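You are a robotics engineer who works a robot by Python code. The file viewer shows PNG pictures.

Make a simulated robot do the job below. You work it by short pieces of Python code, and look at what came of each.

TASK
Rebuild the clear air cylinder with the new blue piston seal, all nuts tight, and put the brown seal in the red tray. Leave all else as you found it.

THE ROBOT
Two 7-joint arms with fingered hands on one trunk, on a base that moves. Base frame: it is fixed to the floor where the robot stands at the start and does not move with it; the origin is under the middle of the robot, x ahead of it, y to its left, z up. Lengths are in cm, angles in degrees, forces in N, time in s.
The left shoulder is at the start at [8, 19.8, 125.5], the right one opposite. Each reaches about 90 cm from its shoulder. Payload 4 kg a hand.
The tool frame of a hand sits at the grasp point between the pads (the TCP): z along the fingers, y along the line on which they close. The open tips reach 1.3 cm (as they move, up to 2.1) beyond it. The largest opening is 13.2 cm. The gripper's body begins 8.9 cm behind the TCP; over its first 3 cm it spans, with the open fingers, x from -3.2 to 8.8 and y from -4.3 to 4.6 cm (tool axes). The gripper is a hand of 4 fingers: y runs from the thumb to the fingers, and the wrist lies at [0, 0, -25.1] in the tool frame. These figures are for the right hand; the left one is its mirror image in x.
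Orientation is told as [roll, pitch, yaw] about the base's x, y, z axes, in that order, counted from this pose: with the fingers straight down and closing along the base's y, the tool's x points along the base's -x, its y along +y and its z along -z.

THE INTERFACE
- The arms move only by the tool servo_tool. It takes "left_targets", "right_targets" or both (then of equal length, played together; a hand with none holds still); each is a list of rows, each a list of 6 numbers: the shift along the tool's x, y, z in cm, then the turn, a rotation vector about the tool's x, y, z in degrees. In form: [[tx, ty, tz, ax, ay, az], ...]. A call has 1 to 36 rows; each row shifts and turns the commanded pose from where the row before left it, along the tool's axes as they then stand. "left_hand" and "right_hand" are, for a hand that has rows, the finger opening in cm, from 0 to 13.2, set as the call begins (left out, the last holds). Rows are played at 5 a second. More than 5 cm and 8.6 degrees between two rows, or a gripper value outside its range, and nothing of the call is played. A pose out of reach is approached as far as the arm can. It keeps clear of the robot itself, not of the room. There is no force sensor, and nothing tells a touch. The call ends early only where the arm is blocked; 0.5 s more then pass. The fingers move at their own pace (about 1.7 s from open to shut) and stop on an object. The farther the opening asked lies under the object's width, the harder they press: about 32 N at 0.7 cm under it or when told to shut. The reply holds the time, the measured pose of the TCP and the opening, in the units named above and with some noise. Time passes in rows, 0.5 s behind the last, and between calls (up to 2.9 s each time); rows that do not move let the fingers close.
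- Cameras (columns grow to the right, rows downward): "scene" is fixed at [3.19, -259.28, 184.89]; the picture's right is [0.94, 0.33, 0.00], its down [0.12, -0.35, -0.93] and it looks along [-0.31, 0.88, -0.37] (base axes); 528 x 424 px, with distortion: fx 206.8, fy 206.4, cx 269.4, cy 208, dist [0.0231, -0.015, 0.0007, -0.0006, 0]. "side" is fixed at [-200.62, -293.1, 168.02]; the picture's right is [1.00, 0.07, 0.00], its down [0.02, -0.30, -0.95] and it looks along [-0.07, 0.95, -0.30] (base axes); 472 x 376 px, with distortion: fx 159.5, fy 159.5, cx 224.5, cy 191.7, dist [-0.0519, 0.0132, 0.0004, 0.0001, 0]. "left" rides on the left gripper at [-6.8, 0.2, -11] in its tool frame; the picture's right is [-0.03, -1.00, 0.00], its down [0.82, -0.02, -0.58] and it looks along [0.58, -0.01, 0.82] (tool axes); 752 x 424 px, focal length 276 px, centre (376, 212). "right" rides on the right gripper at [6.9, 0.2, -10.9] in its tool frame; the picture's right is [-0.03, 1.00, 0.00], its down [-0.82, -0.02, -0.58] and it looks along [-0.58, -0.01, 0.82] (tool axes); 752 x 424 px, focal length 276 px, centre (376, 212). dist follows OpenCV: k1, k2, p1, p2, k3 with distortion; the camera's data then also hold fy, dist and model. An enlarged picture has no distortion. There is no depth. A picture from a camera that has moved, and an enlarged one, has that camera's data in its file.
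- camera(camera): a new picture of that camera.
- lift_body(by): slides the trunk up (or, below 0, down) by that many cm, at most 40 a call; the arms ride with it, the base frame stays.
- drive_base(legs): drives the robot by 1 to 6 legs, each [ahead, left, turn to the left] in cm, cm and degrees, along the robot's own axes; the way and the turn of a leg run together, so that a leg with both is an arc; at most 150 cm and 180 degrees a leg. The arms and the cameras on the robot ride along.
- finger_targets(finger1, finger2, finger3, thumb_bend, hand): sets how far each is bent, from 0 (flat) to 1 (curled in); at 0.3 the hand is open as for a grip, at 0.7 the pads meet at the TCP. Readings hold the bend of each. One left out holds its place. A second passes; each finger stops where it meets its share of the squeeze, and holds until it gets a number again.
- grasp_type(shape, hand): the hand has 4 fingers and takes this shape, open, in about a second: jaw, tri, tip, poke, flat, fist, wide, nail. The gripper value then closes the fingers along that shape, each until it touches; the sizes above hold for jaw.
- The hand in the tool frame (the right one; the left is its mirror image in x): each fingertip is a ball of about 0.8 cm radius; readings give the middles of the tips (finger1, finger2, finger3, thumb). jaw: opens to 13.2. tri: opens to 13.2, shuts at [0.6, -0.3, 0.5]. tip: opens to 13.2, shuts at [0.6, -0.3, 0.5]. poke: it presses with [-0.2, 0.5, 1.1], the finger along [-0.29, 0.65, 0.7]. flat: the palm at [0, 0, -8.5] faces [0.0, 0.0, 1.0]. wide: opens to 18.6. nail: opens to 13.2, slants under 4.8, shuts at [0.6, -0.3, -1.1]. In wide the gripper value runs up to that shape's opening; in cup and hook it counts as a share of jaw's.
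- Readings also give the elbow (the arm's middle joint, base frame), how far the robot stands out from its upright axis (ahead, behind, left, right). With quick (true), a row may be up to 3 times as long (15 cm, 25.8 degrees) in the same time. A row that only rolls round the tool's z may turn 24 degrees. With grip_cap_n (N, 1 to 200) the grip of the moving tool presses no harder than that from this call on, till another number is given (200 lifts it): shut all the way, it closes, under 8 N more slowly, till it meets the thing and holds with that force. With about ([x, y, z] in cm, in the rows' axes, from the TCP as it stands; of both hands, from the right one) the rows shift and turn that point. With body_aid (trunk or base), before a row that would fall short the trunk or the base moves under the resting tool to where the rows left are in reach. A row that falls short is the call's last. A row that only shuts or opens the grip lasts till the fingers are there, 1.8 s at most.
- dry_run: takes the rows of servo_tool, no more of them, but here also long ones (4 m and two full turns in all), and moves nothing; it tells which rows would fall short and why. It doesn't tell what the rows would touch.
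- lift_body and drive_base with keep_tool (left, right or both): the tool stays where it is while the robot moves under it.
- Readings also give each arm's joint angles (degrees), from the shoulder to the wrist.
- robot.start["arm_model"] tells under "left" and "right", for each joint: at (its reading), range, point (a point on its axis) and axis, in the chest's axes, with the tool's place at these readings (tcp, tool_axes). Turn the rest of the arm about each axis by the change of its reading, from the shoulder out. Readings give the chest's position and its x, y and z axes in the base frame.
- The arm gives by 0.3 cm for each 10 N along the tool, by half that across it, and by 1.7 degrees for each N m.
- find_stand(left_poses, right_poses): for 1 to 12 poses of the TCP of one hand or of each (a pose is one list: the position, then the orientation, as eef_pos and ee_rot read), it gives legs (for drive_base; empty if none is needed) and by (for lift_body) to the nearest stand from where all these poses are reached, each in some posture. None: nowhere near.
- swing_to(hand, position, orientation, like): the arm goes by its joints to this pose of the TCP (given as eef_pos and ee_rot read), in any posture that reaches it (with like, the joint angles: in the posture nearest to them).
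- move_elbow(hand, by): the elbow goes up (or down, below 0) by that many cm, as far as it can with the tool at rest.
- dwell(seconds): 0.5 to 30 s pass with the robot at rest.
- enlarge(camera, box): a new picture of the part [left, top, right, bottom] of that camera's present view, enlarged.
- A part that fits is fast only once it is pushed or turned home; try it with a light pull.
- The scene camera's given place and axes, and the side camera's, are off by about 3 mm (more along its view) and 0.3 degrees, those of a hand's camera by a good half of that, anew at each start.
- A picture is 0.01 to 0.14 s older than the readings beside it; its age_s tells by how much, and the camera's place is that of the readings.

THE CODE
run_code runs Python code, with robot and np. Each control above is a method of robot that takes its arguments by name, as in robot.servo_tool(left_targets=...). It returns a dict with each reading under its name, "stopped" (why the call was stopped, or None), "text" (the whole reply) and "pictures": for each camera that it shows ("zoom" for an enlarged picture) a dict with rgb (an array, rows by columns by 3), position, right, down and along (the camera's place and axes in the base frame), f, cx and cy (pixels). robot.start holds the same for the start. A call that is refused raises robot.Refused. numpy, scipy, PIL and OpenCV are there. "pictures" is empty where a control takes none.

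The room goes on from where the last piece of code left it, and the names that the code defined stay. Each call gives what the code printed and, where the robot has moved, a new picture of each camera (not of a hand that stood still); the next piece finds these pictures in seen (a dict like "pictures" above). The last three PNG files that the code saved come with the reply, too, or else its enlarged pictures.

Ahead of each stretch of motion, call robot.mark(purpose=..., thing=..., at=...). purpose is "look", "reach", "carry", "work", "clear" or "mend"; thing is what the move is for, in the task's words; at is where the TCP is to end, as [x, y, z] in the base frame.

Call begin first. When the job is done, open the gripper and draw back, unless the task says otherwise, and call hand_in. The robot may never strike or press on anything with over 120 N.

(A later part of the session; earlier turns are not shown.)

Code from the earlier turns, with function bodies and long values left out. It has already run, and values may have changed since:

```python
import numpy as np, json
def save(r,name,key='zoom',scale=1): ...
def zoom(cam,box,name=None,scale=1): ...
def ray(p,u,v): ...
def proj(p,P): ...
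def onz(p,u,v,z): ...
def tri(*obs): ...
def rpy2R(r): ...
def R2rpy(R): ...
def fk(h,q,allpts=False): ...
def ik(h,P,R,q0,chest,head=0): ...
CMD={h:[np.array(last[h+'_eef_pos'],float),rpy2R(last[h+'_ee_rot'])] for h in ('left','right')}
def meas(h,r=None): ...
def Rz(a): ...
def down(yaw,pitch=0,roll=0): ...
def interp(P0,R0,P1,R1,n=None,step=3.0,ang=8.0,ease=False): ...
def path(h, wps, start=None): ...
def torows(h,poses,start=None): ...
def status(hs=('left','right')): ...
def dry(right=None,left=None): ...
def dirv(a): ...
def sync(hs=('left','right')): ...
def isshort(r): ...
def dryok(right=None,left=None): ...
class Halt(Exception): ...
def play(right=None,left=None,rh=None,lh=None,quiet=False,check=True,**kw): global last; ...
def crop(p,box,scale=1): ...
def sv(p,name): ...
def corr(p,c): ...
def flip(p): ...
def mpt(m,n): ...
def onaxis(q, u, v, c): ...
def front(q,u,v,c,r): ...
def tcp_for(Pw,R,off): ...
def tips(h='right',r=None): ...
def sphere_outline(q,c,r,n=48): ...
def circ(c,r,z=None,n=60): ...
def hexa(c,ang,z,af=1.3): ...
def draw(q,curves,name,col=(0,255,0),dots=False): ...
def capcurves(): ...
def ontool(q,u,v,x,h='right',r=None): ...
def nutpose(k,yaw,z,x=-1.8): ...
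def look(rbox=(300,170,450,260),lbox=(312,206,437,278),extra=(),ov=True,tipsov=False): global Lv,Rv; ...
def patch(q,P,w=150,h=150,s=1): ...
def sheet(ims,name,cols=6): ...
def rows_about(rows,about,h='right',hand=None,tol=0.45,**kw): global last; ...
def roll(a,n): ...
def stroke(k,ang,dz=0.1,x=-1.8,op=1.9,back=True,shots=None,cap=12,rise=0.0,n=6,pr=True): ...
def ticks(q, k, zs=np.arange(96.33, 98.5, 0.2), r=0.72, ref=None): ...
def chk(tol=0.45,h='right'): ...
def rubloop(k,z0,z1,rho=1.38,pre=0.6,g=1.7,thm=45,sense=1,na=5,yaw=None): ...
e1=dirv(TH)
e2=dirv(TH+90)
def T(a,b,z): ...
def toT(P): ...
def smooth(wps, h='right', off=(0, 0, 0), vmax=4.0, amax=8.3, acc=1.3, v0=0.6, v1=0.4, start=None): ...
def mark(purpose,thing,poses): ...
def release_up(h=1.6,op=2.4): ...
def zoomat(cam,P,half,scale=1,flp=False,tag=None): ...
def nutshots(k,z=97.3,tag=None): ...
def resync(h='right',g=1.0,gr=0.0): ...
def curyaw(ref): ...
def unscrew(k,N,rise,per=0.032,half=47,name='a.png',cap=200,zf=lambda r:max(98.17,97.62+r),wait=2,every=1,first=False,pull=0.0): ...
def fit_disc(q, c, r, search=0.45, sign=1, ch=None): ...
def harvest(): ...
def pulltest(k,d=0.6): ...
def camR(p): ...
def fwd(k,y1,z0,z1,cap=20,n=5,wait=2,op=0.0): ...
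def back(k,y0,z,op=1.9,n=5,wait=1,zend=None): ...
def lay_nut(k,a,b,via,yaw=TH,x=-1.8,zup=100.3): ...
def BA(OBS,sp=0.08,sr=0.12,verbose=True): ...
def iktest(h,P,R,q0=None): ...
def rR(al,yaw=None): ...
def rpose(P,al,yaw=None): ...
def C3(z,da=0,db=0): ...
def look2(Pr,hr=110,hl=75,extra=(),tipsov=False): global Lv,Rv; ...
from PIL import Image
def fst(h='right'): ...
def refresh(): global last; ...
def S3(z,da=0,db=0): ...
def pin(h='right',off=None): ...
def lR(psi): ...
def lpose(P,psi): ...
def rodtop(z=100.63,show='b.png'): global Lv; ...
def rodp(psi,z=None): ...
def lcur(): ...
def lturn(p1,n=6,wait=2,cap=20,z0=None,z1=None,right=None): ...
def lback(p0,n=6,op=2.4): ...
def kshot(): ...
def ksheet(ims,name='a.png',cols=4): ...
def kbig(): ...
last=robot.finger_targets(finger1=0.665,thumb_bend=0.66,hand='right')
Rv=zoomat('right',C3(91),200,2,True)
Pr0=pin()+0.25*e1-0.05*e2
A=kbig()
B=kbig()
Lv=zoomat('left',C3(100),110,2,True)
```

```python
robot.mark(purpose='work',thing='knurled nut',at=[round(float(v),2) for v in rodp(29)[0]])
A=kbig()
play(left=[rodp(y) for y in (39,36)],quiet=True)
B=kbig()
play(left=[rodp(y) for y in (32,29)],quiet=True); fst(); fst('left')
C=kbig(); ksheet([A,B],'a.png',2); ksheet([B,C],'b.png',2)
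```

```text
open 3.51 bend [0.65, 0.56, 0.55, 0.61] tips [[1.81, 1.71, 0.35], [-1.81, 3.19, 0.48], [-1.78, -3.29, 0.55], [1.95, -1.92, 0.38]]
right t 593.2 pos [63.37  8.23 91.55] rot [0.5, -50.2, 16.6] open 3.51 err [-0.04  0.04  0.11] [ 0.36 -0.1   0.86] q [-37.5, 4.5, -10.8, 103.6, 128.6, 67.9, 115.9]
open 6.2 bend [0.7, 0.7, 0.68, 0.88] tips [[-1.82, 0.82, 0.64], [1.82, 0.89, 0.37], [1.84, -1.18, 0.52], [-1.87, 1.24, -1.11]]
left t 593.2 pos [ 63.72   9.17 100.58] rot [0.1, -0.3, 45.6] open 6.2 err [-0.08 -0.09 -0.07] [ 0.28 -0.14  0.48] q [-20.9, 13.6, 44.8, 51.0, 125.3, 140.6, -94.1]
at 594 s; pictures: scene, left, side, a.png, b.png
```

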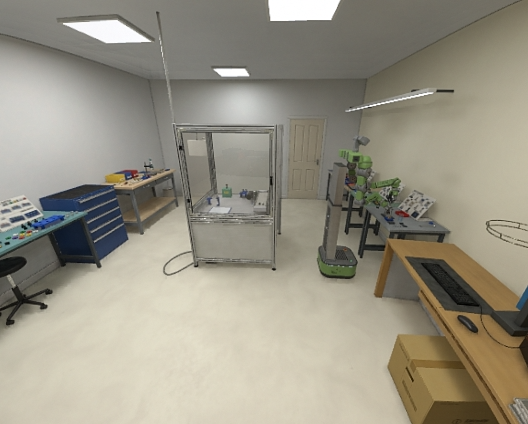

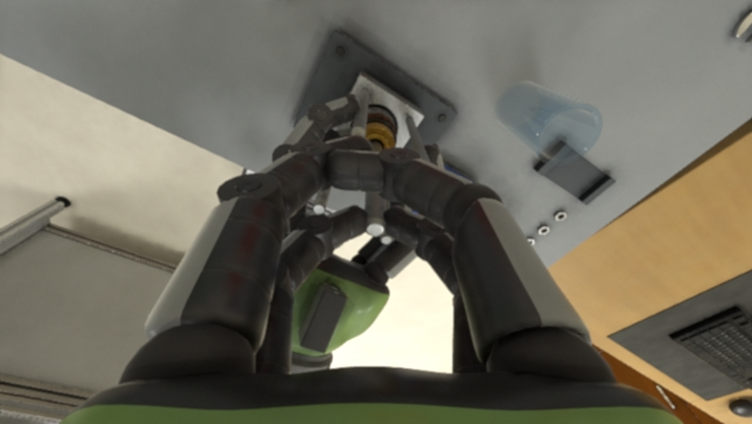

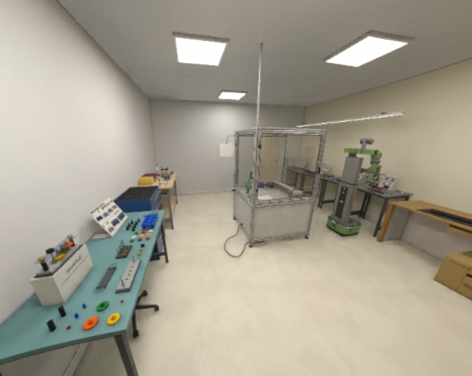

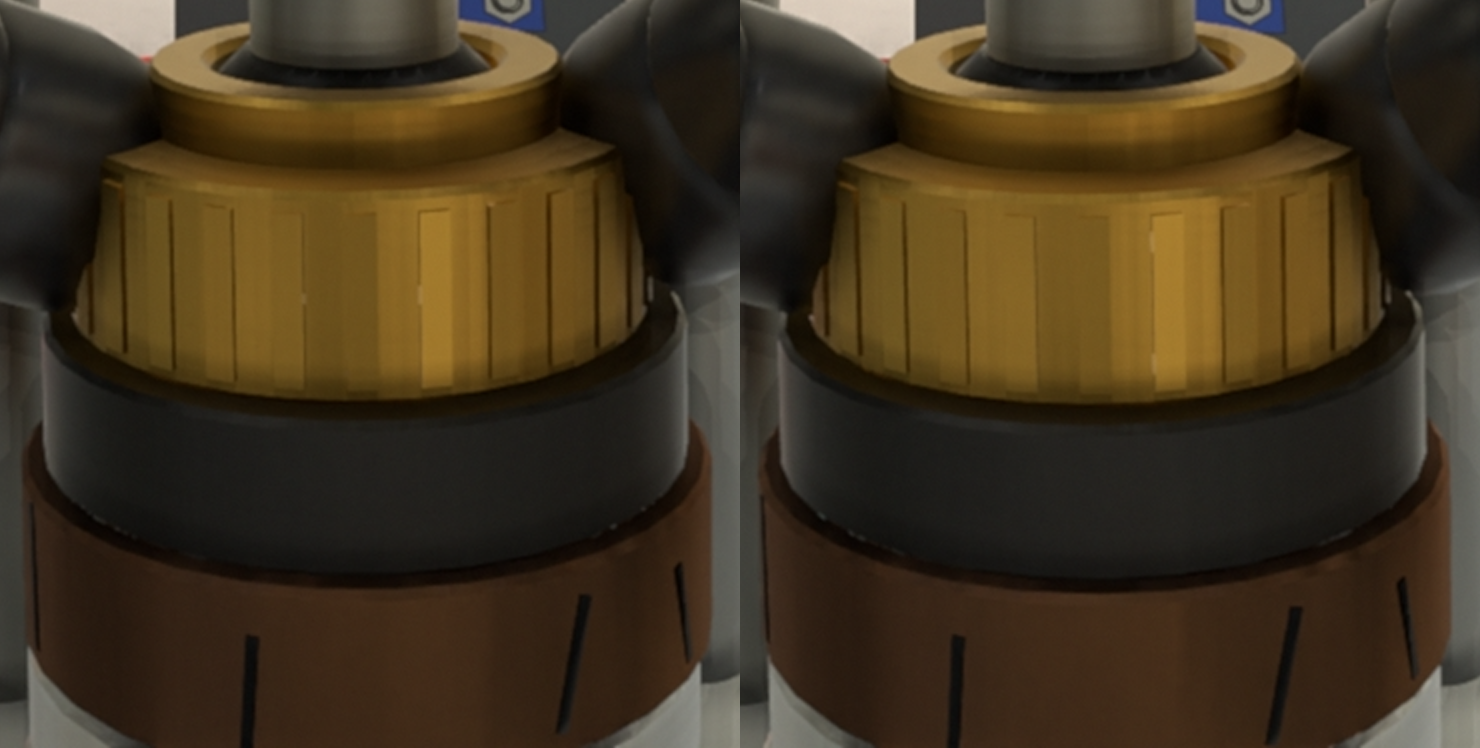

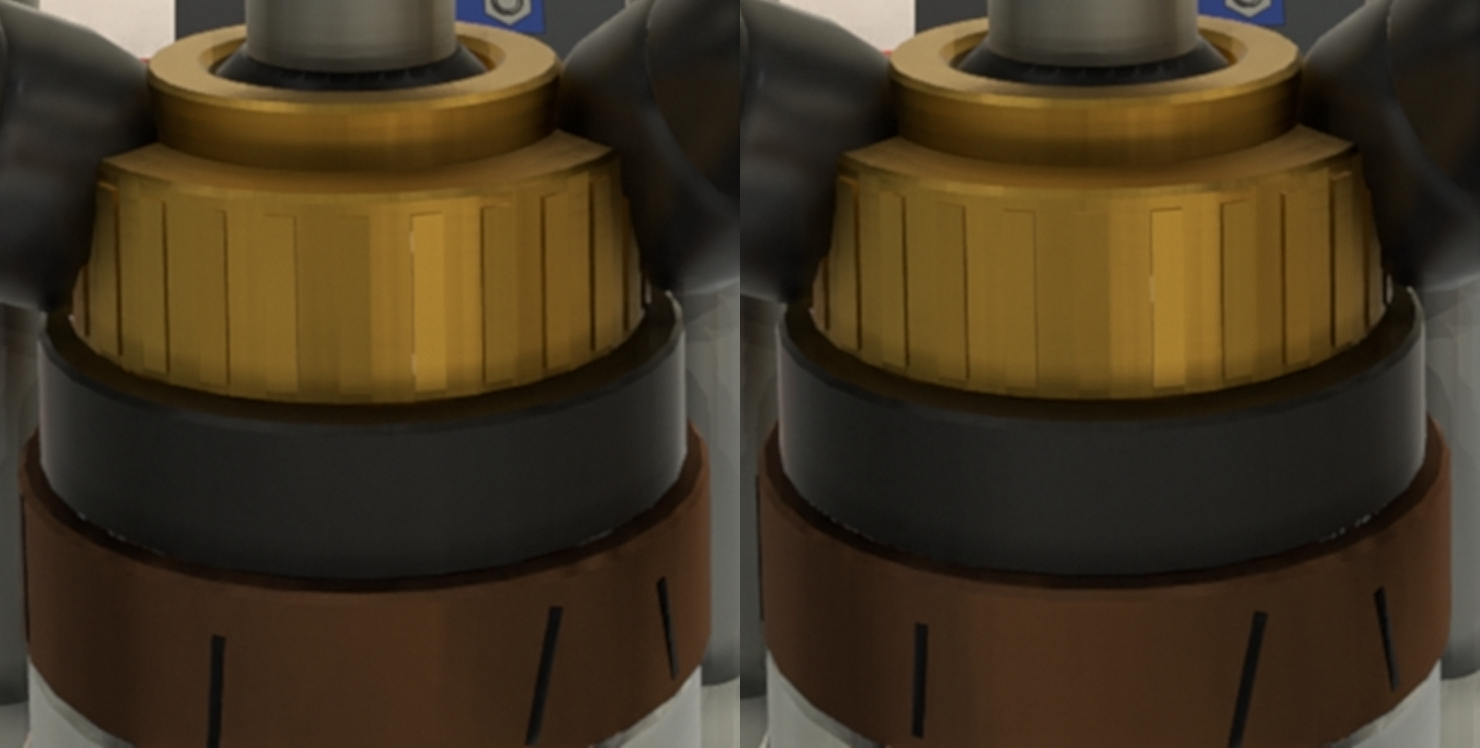

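```python
def kbig():
    q=zoomat('right',C3(88.9),95,2,True); return Image.fromarray(q['rgb']).crop((392,0,1132,848))
robot.mark(purpose='work',thing='knurled nut',at=[round(float(v),2) for v in rodp(-40)[0]])
ims=[kbig()]
print(lturn(-40,n=4,wait=0,cap=200)); ims.append(kbig())
print(lback(75,op=2.6)); rt=rodtop(); print(rt,[t[1] for t in last['left_fingertips']])
if np.linalg.norm(rt[0]-[0.05,0.15])<0.45:
    print(lturn(-40,cap=26)); ims.append(kbig())
fst(); ksheet([i.resize((500,573),Image.LANCZOS) for i in ims],'a.png',3)
```

```text
(array([-0.38,  0.16, -0.08]), [0.82, 0.15, -0.47, 1.23])
(array([0.  , 0.05, 0.03]), 2.55)
(array([ 0.31, -0.31]), np.float64(0.96)) [2.07, 2.12, -2.1, -2.09]
open 3.43 bend [0.66, 0.56, 0.55, 0.61] tips [[1.79, 1.53, 0.45], [-1.81, 3.19, 0.48], [-1.78, -3.29, 0.55], [1.78, -2.13, 0.51]]
right t 599.0 pos [63.26  8.14 91.66] rot [0.8, -50.2, 16.0] open 3.43 err [-0.15 -0.05  0.22] [ 0.55 -0.05  0.49] q [-37.5, 4.6, -10.7, 103.7, 128.7, 68.2, 115.9]
at 599 s; pictures: scene, left, side, b.png, a.png
```

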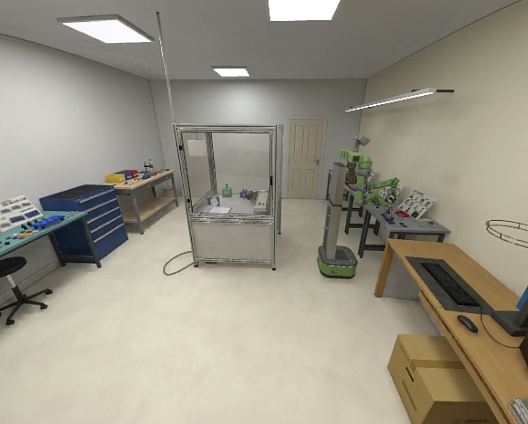

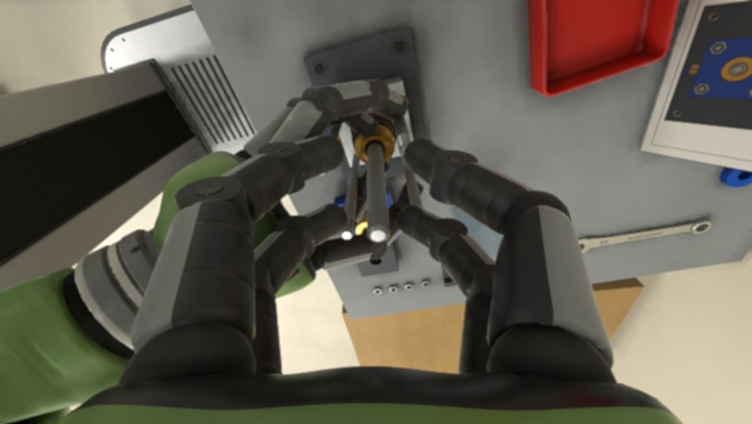

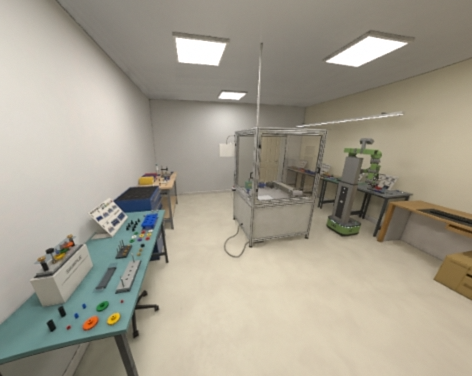

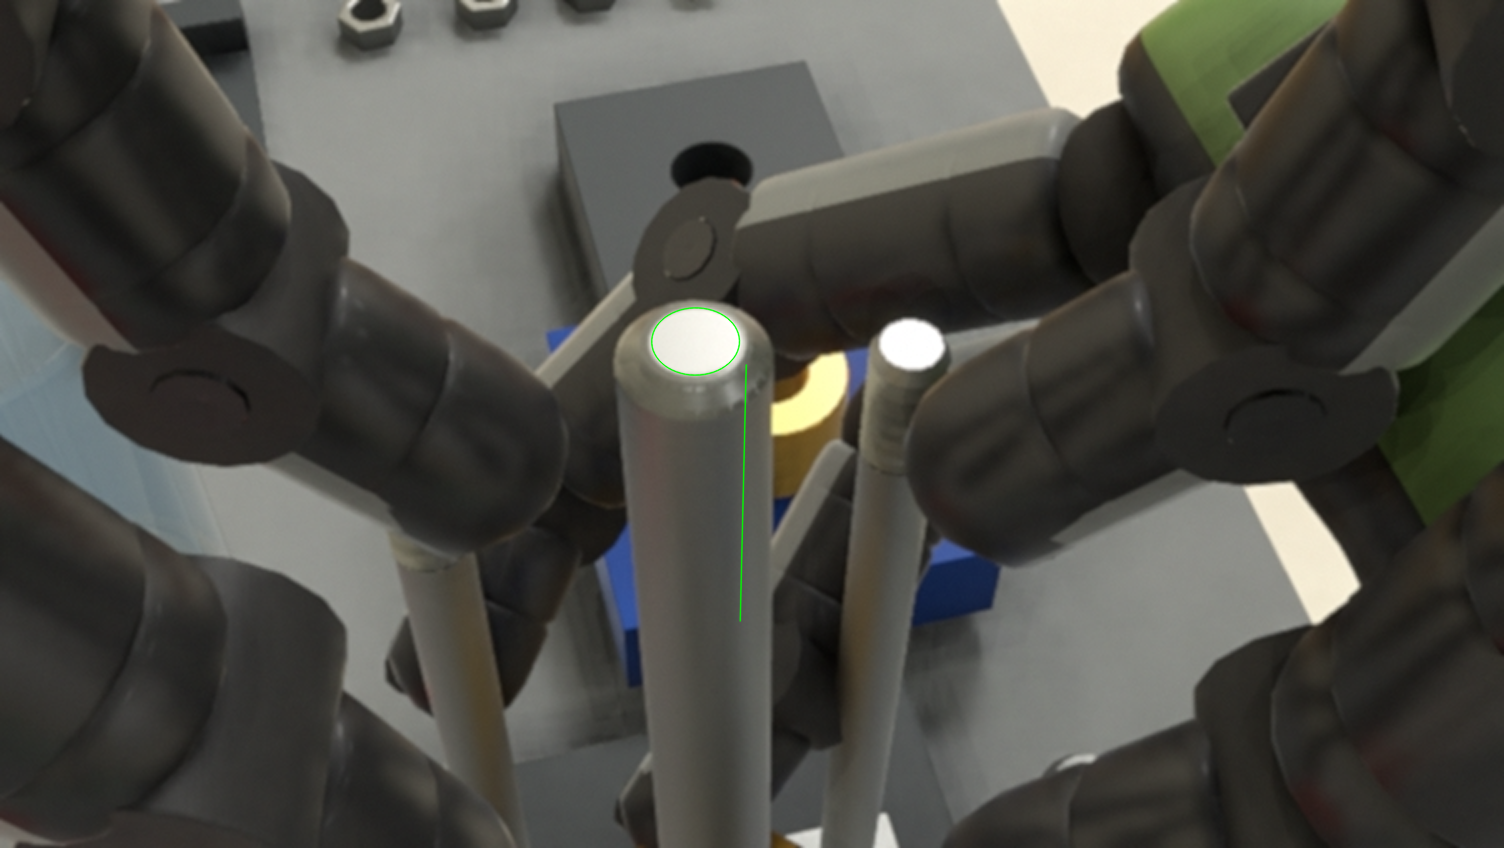

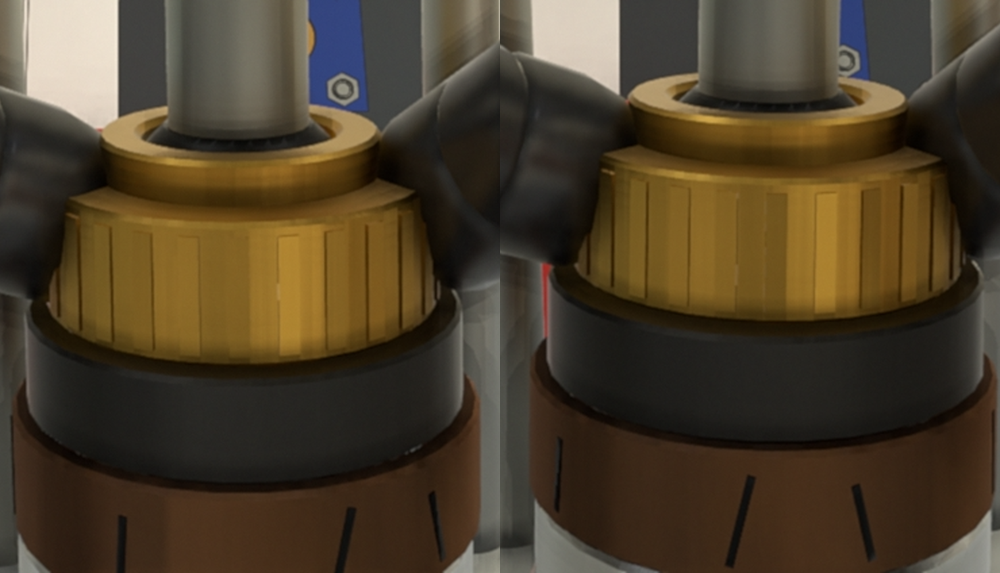

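```python
Pr0=pin()+[0,0,-0.38]-0.12*e1
print(toT(Pr0))
mark('mend','knurled nut',[rpose(Pr0,50)])
play(right=[tuple(CMD['right'])]*2+[rpose(Pr0,50)]*2,rh=5.8,quiet=True); fst()
print([toT(t).round(2) for t in tips()], rodtop(show=None))
play(right=[rpose(Pr0,50)]*7,rh=0.0,grip_cap_n=9,quiet=True); fst()
print([toT(t).round(2) for t in tips()], rodtop())
ksheet([kbig()],'a.png')
```

```text
[13.01 34.74 89.2 ]
open 5.91 bend [0.52, 0.52, 0.52, 0.52] tips [[1.75, 3.8, 0.46], [-1.82, 3.7, 0.52], [-1.73, -3.79, 0.48], [1.8, -3.77, 0.49]]
right t 600.9 pos [63.2   8.21 90.95] rot [0.0, -50.0, 16.2] open 5.91 err [-0.09  0.05 -0.11] [ 0.   -0.    0.08] q [-38.0, 4.8, -11.0, 102.7, 127.5, 68.2, 117.3]
[array([12.75, 38.62, 89.31]), array([15.09, 38.51, 92.01]), array([14.99, 31.02, 91.97]), array([12.73, 31.05, 89.26])] (array([0.1 , 0.22]), np.float64(0.98))
open 3.82 bend [0.62, 0.55, 0.55, 0.6] tips [[1.74, 2.07, 0.43], [-1.81, 3.27, 0.48], [-1.86, -3.33, 0.48], [1.89, -2.2, 0.5]]
right t 603.2 pos [63.23  8.17 90.99] rot [0.1, -50.0, 16.4] open 3.82 err [-0.06  0.01 -0.07] [0.06 0.02 0.36] q [-37.9, 4.8, -11.0, 102.8, 127.7, 68.0, 117.1]
[array([12.74, 36.84, 89.38]), array([15.05, 38.04, 92.07]), array([15.11, 31.44, 92.1 ]), array([12.71, 32.57, 89.22])] (array([0.1 , 0.21]), np.float64(0.97))
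at 603 s; pictures: scene, right, side, b.png, a.png
```

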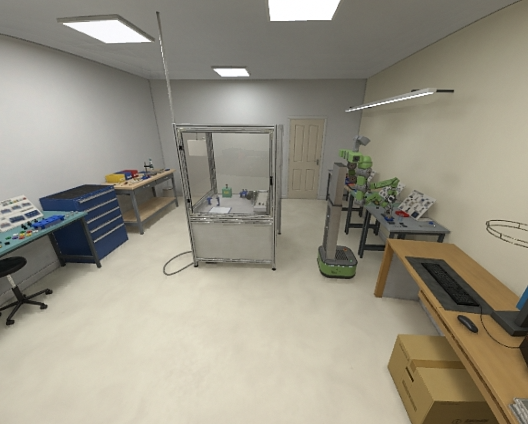

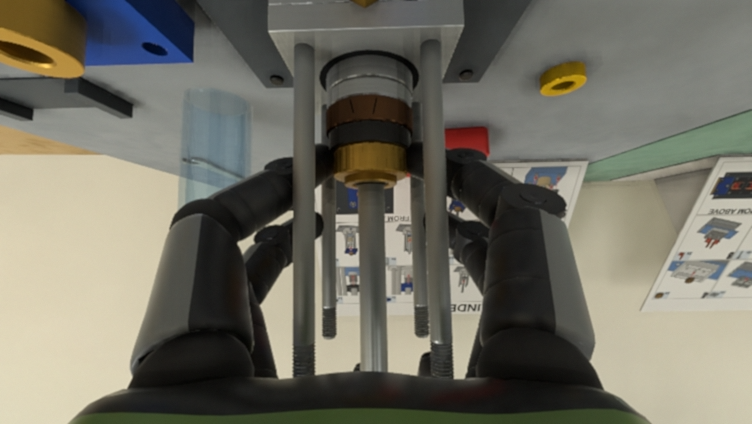

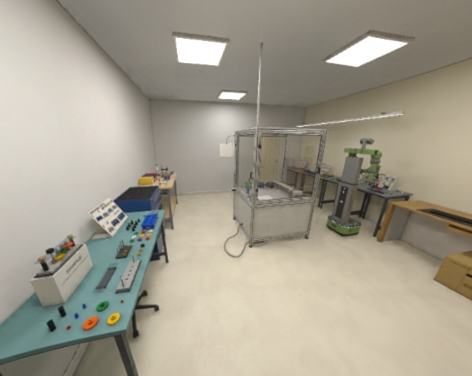

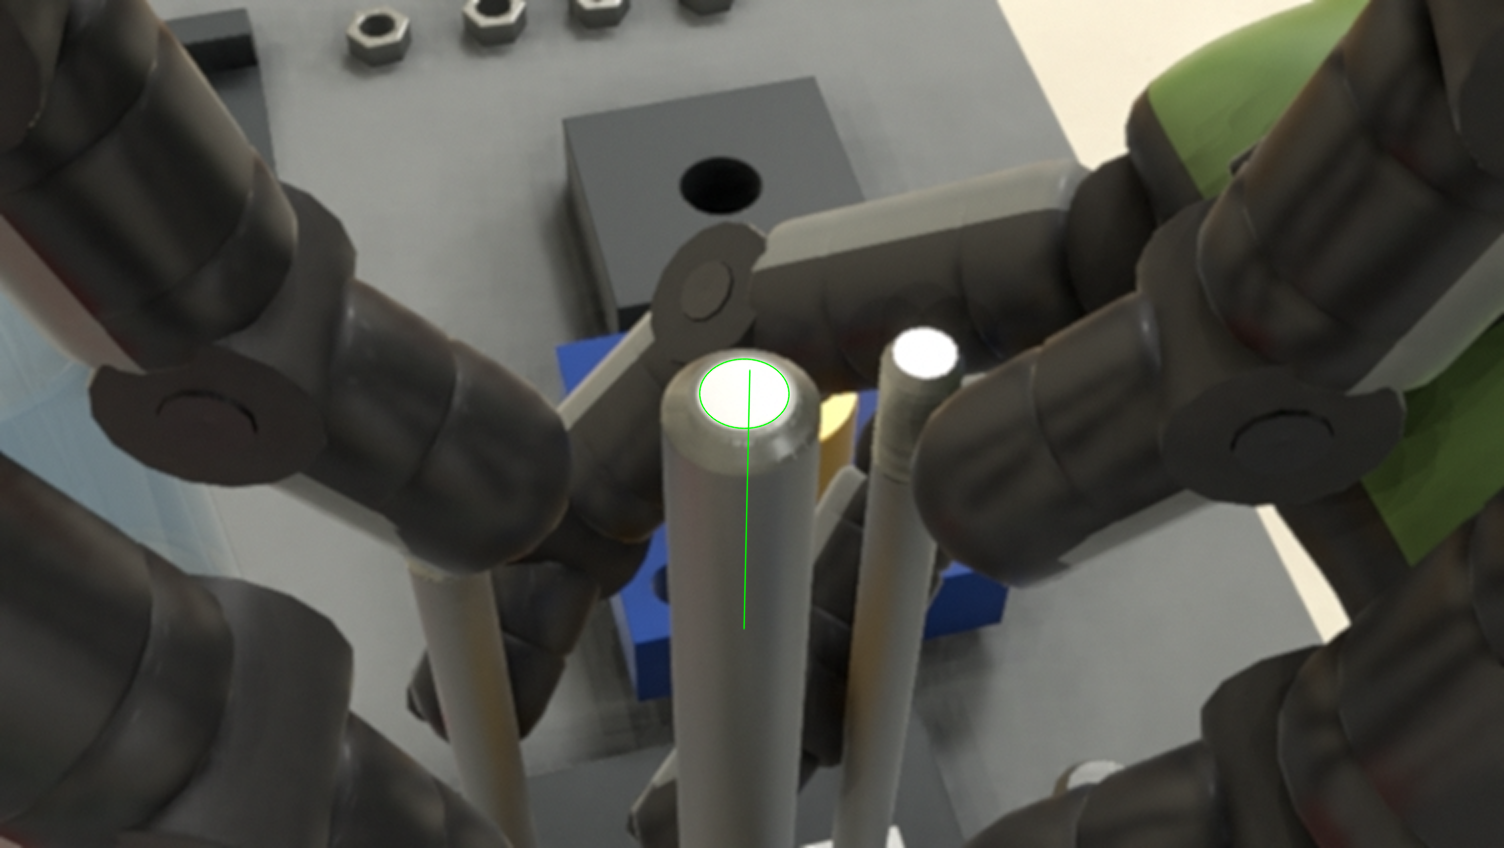

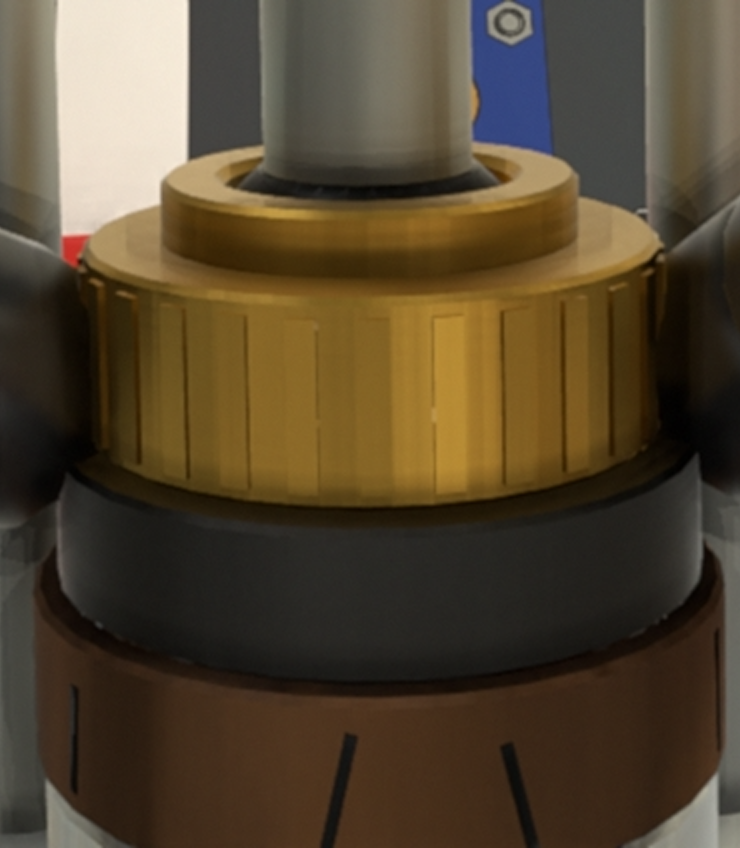

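```python
RAX=[0.1,0.1]
robot.mark(purpose='work',thing='knurled nut',at=[round(float(v),2) for v in rodp(-40)[0]])
ims=[kbig()]
print(lturn(-40,cap=24)); ims.append(kbig())
print(lback(75,op=2.4)); rt=rodtop(); print(rt)
if np.linalg.norm(rt[0]-[0.1,0.2])<0.4:
    print(lturn(-40,cap=24)); ims.append(kbig())
fst(); ksheet([i.resize((500,573),Image.LANCZOS) for i in ims],'a.png',3)
```

```text
(array([ 0.32, -0.04, -0.06]), [0.19, 0.41, -0.29, -0.27])
(array([ 0.06, -0.07,  0.03]), 2.35)
(array([0.02, 0.05]), np.float64(0.9))
(array([ 0.  ,  0.01, -0.18]), [0.08, 1.12, -1.09, -0.37])
open 3.58 bend [0.64, 0.55, 0.55, 0.62] tips [[1.83, 1.94, 0.44], [-1.74, 3.44, 0.51], [-1.86, -3.33, 0.48], [1.85, -1.95, 0.35]]
right t 611.5 pos [63.21  8.1  90.97] rot [0.1, -50.1, 16.3] open 3.58 err [-0.08 -0.06 -0.09] [ 0.09 -0.08  0.26] q [-37.7, 4.7, -10.9, 103.2, 128.1, 68.1, 116.5]
at 612 s; pictures: scene, left, side, b.png, a.png
```

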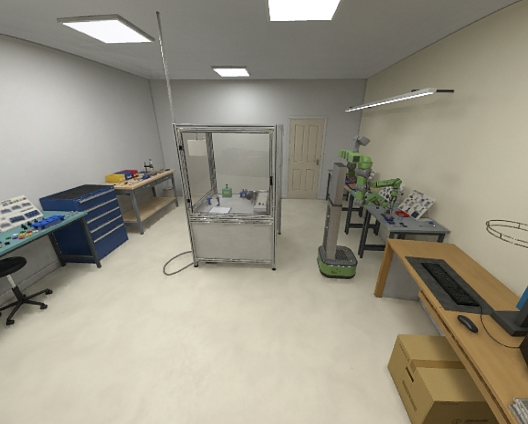

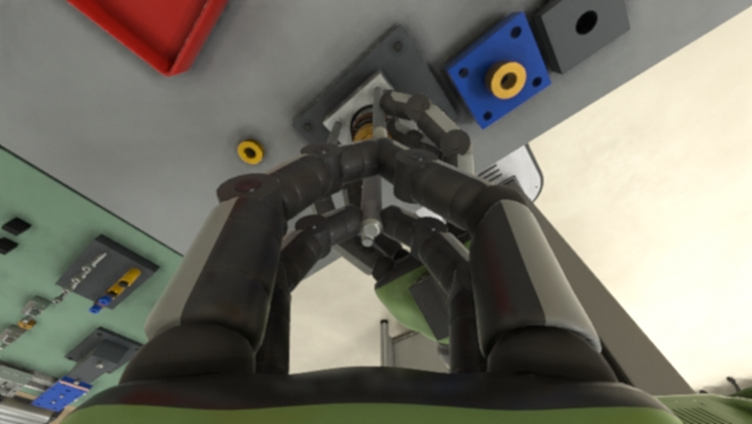

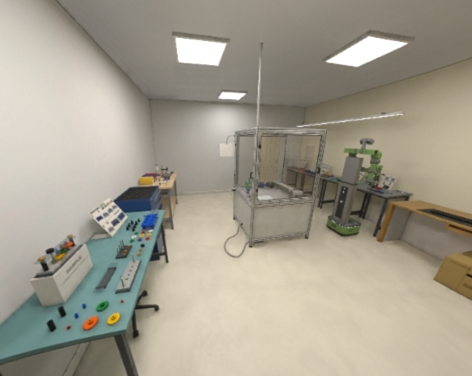

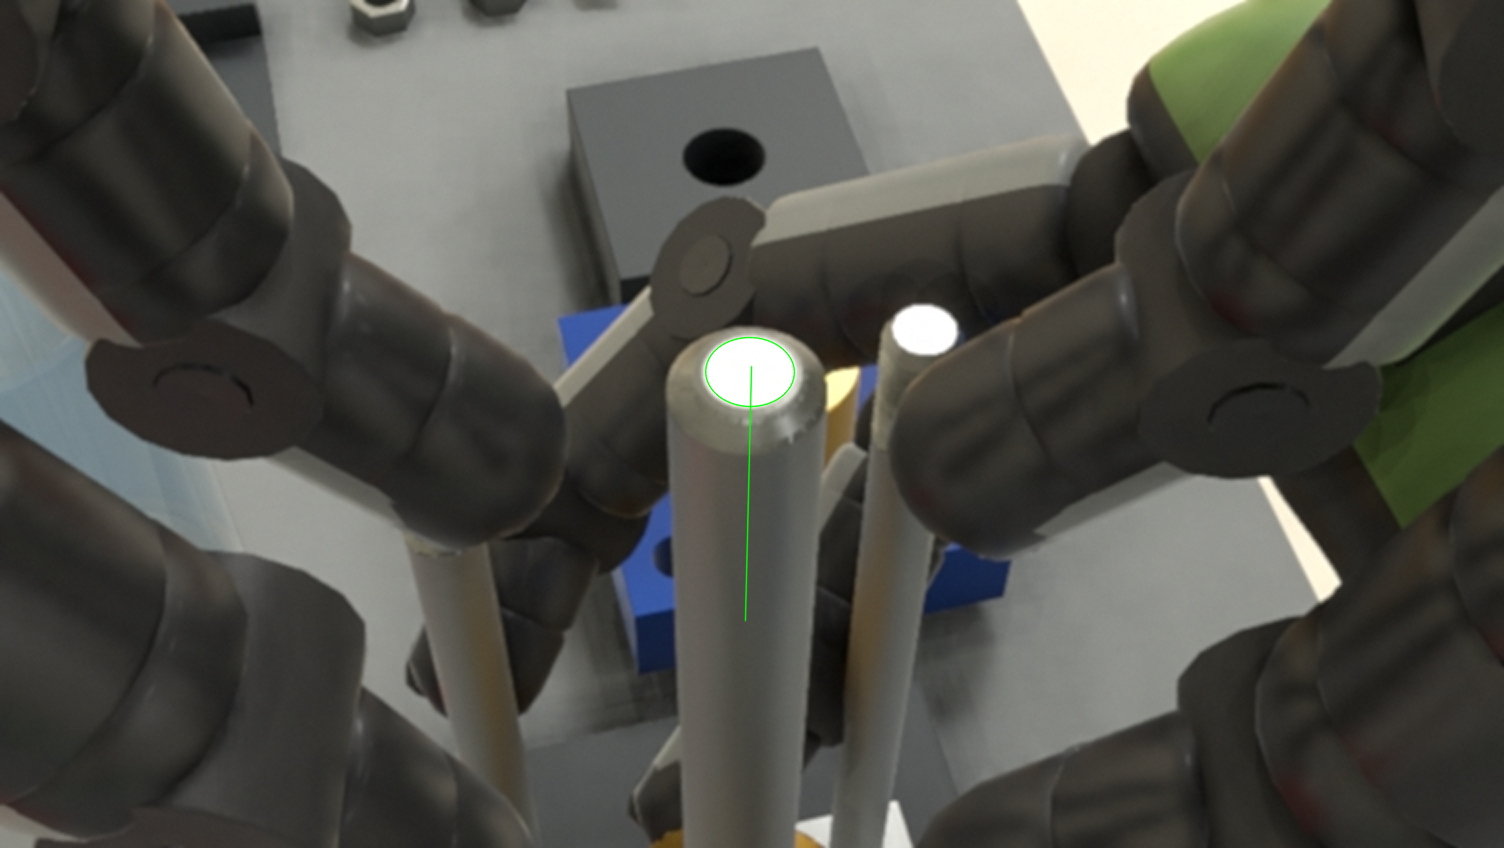

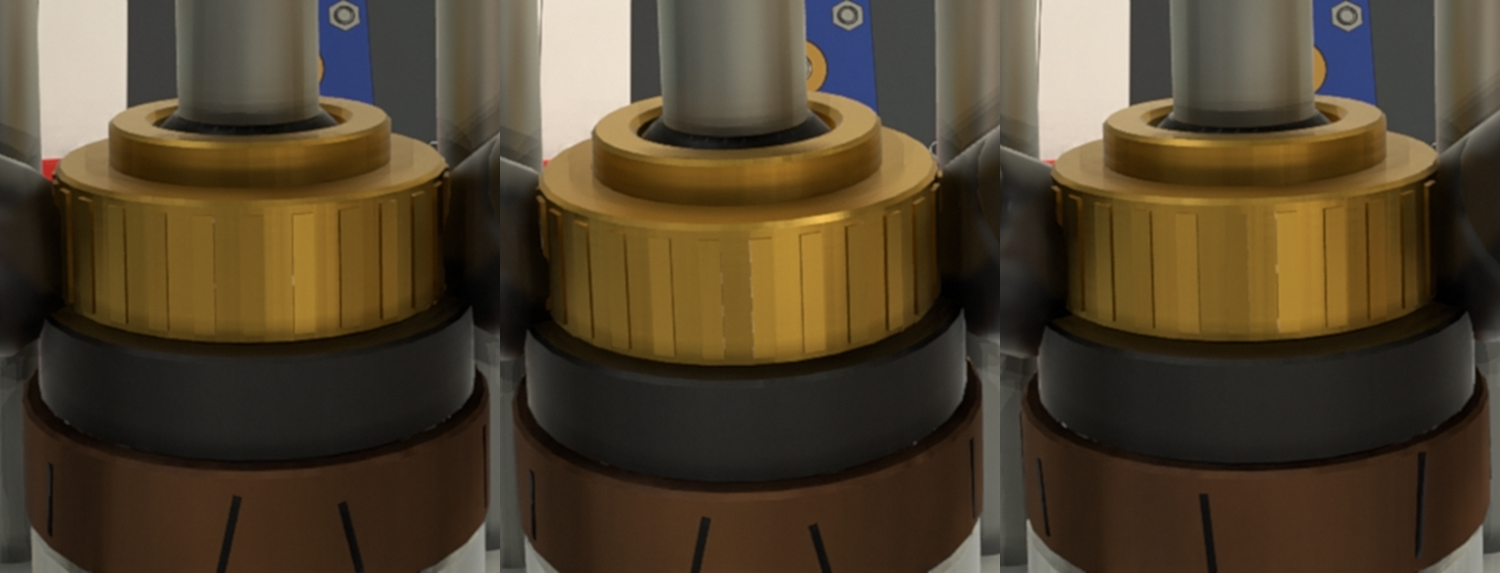

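```python
Pr0=pin()+[0,0,0.27]-0.05*e1
robot.mark(purpose='work',thing='knurled nut',at=[round(float(v),2) for v in rodp(-40)[0]])
def lback(p0,n=6,op=2.4,right=None):
    p1=lcur()
    ps=[tuple(CMD['left'])]+[rodp(y) for y in np.linspace(p1,p0,n+1)[1:]]
    play(left=ps,right=right,lh=op,quick=True,quiet=True,check=False)
    e=meas('left')[0]-CMD['left'][0]
    if np.linalg.norm(e)>0.6: status(); raise Halt('left pose error')
    resync('left',g=0.4)
    return e.round(2),last['left_opening']
def kfull():
    q=zoomat('right',C3(88.4),120,2,True); return Image.fromarray(q['rgb']).crop((452,0,1052,848)).resize((450,636),Image.LANCZOS)
print(lback(75,right=[tuple(CMD['right'])]*2+[rpose(Pr0,50)])); rt=rodtop(); print(rt); fst()
ims=[kfull()]
if np.linalg.norm(rt[0]-[0.1,0.15])<0.4:
    print(lturn(-40,cap=200)); ims.append(kfull())
    print(lback(75)); rt=rodtop(); print(rt); ims.append(kfull())
fst(); ksheet(ims,'a.png',3)
```

```text
(array([ 0.02, -0.1 , -0.02]), 2.36)
(array([-0.08,  0.12]), np.float64(0.99))
open 3.63 bend [0.64, 0.55, 0.55, 0.61] tips [[1.83, 1.94, 0.44], [-1.74, 3.44, 0.51], [-1.86, -3.33, 0.48], [1.85, -1.95, 0.35]]
right t 614.6 pos [63.18  8.08 90.99] rot [0.3, -50.0, 16.4] open 3.63 err [-0.07 -0.07 -0.34] [0.19 0.05 0.51] q [-37.7, 4.5, -10.8, 103.5, 128.2, 68.3, 116.3]
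(array([0.32, 0.02, 0.  ]), [0.57, 0.47, -0.27, -0.32])
(array([ 0.02, -0.14, -0.07]), 2.45)
(array([-0.25, -0.01]), np.float64(0.99))
open 3.55 bend [0.64, 0.55, 0.55, 0.62] tips [[1.75, 2.04, 0.4], [-1.81, 3.33, 0.51], [-1.85, -3.33, 0.46], [1.78, -1.92, 0.53]]
right t 620.1 pos [63.32  8.11 90.99] rot [-0.1, -49.9, 16.4] open 3.55 err [ 0.07 -0.04 -0.34] [-0.09  0.08  0.2 ] q [-37.8, 4.5, -10.8, 103.5, 128.0, 68.5, 116.2]
at 620 s; pictures: scene, left, side, b.png, a.png
```

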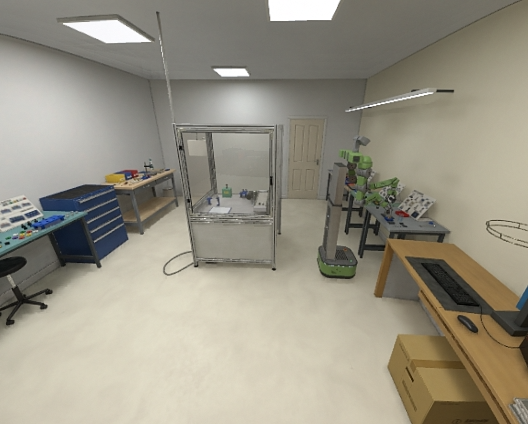

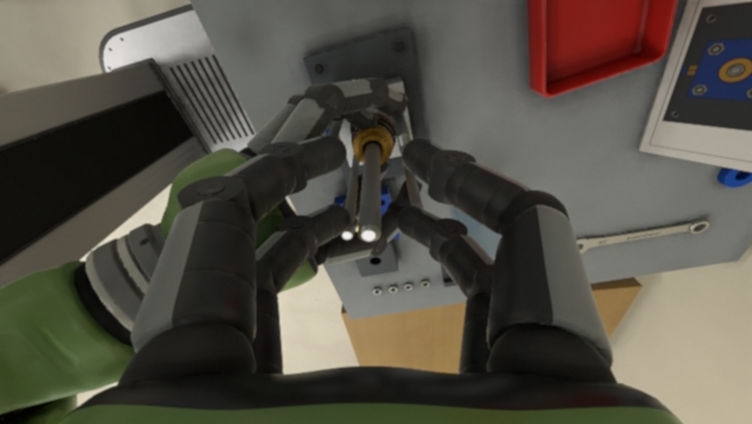

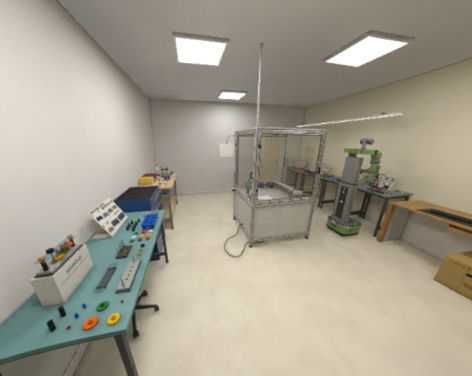

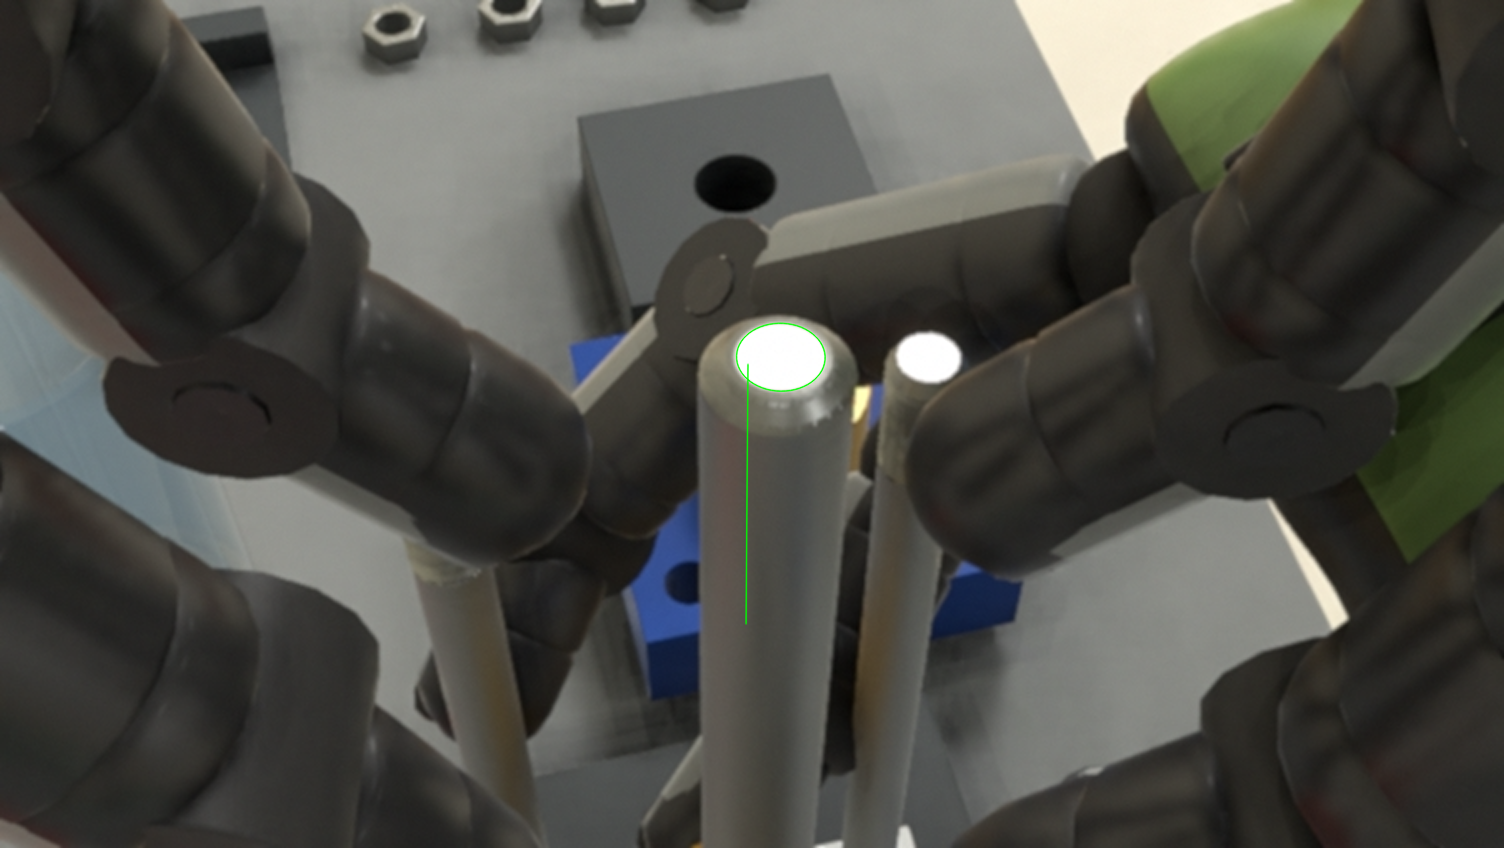

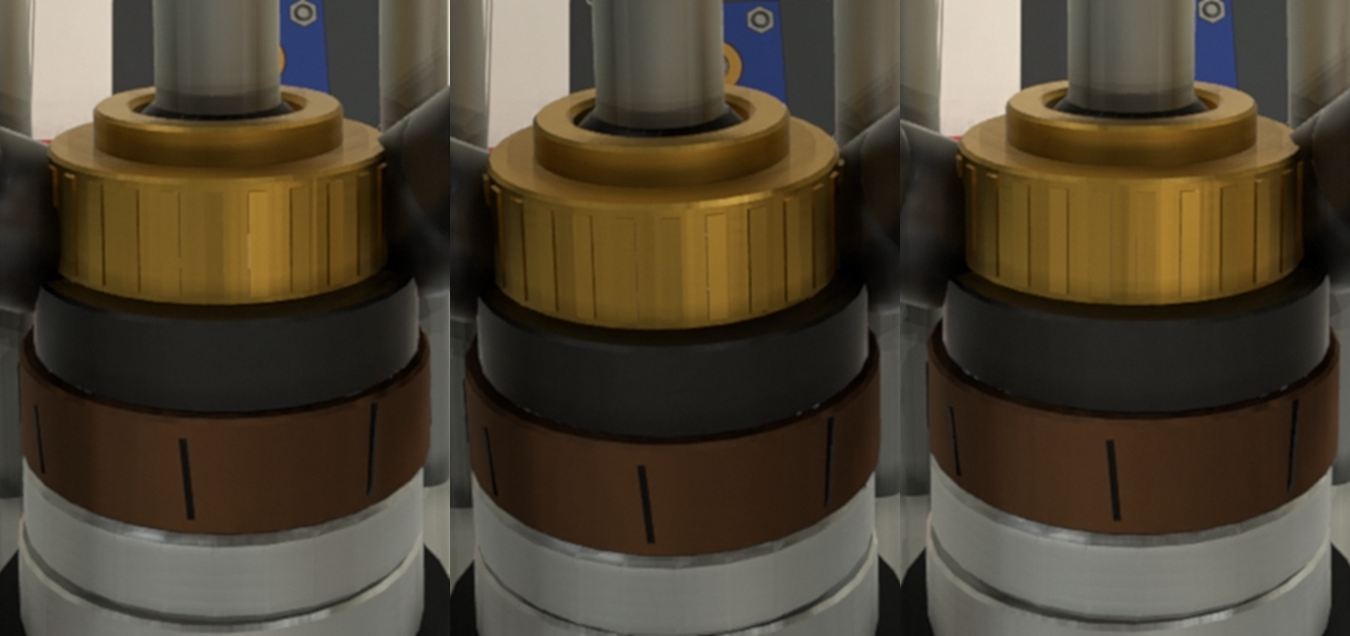

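```python
robot.mark(purpose='mend',thing='knurled nut',at=[round(float(v),2) for v in CMD['right'][0]])
last=robot.finger_targets(finger2=0.5,finger3=0.5,hand='right'); fst()
LO=np.array([1.58,0,0.75])
def lpose(P,psi): R=lR(psi); return tcp_for(P,R,LO),R
RAX=[0.03,0.08]
robot.mark(purpose='reach',thing='piston rod',at=[round(float(v),2) for v in rodp(75)[0]])
play(left=[rodp(75)]*2,quiet=True); fst(); fst('left')
print([toT(t).round(2) for t in tips()])
def rodtool(show='b.png'):
    d,s=rodtop(show=show); P,R=meas('left'); return d,(R.T@(C3(100.63,*d)-P)).round(2)
print(rodtool()); ksheet([kfull()],'a.png')
```

```text
open 2.36 bend [0.64, 0.5, 0.5, 0.62] tips [[1.75, 2.04, 0.4], [-1.76, 4.0, 0.54], [-1.83, -4.07, 0.5], [1.78, -1.92, 0.53]]
right t 621.0 pos [63.33  7.9  91.29] rot [0.0, -50.2, 16.3] open 2.36 err [ 0.08 -0.25 -0.04] [ 0.06 -0.19  0.18] q [-37.8, 4.5, -10.8, 103.5, 127.8, 68.5, 116.4]
open 2.36 bend [0.64, 0.51, 0.5, 0.62] tips [[1.75, 2.04, 0.4], [-1.76, 4.0, 0.54], [-1.83, -4.07, 0.5], [1.78, -1.92, 0.53]]
right t 622.1 pos [63.33  7.9  91.29] rot [0.0, -50.2, 16.3] open 2.36 err [ 0.08 -0.25 -0.04] [ 0.06 -0.19  0.18] q [-37.8, 4.5, -10.8, 103.5, 127.8, 68.5, 116.4]
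open 2.45 bend [0.63, 0.63, 0.63, 0.62] tips [[-1.85, 2.03, 0.52], [1.8, 1.89, 0.52], [1.75, -2.07, 0.5], [-1.79, -1.93, 0.48]]
left t 622.1 pos [ 62.43   9.56 100.64] rot [-0.2, 0.1, 91.1] open 2.45 err [-0.01  0.04 -0.01] [-0.1  -0.2  -0.02] q [-20.4, 10.9, 42.9, 59.0, 120.4, 147.3, -54.1]
[array([12.74, 36.52, 89.69]), array([15.09, 38.48, 92.3 ]), array([15.11, 30.41, 92.38]), array([12.82, 32.56, 89.58])]
(array([-0.28, -0.35]), array([2.11, 0.18, 0.01]))
at 622 s; pictures: scene, right, side, b.png, a.png
```

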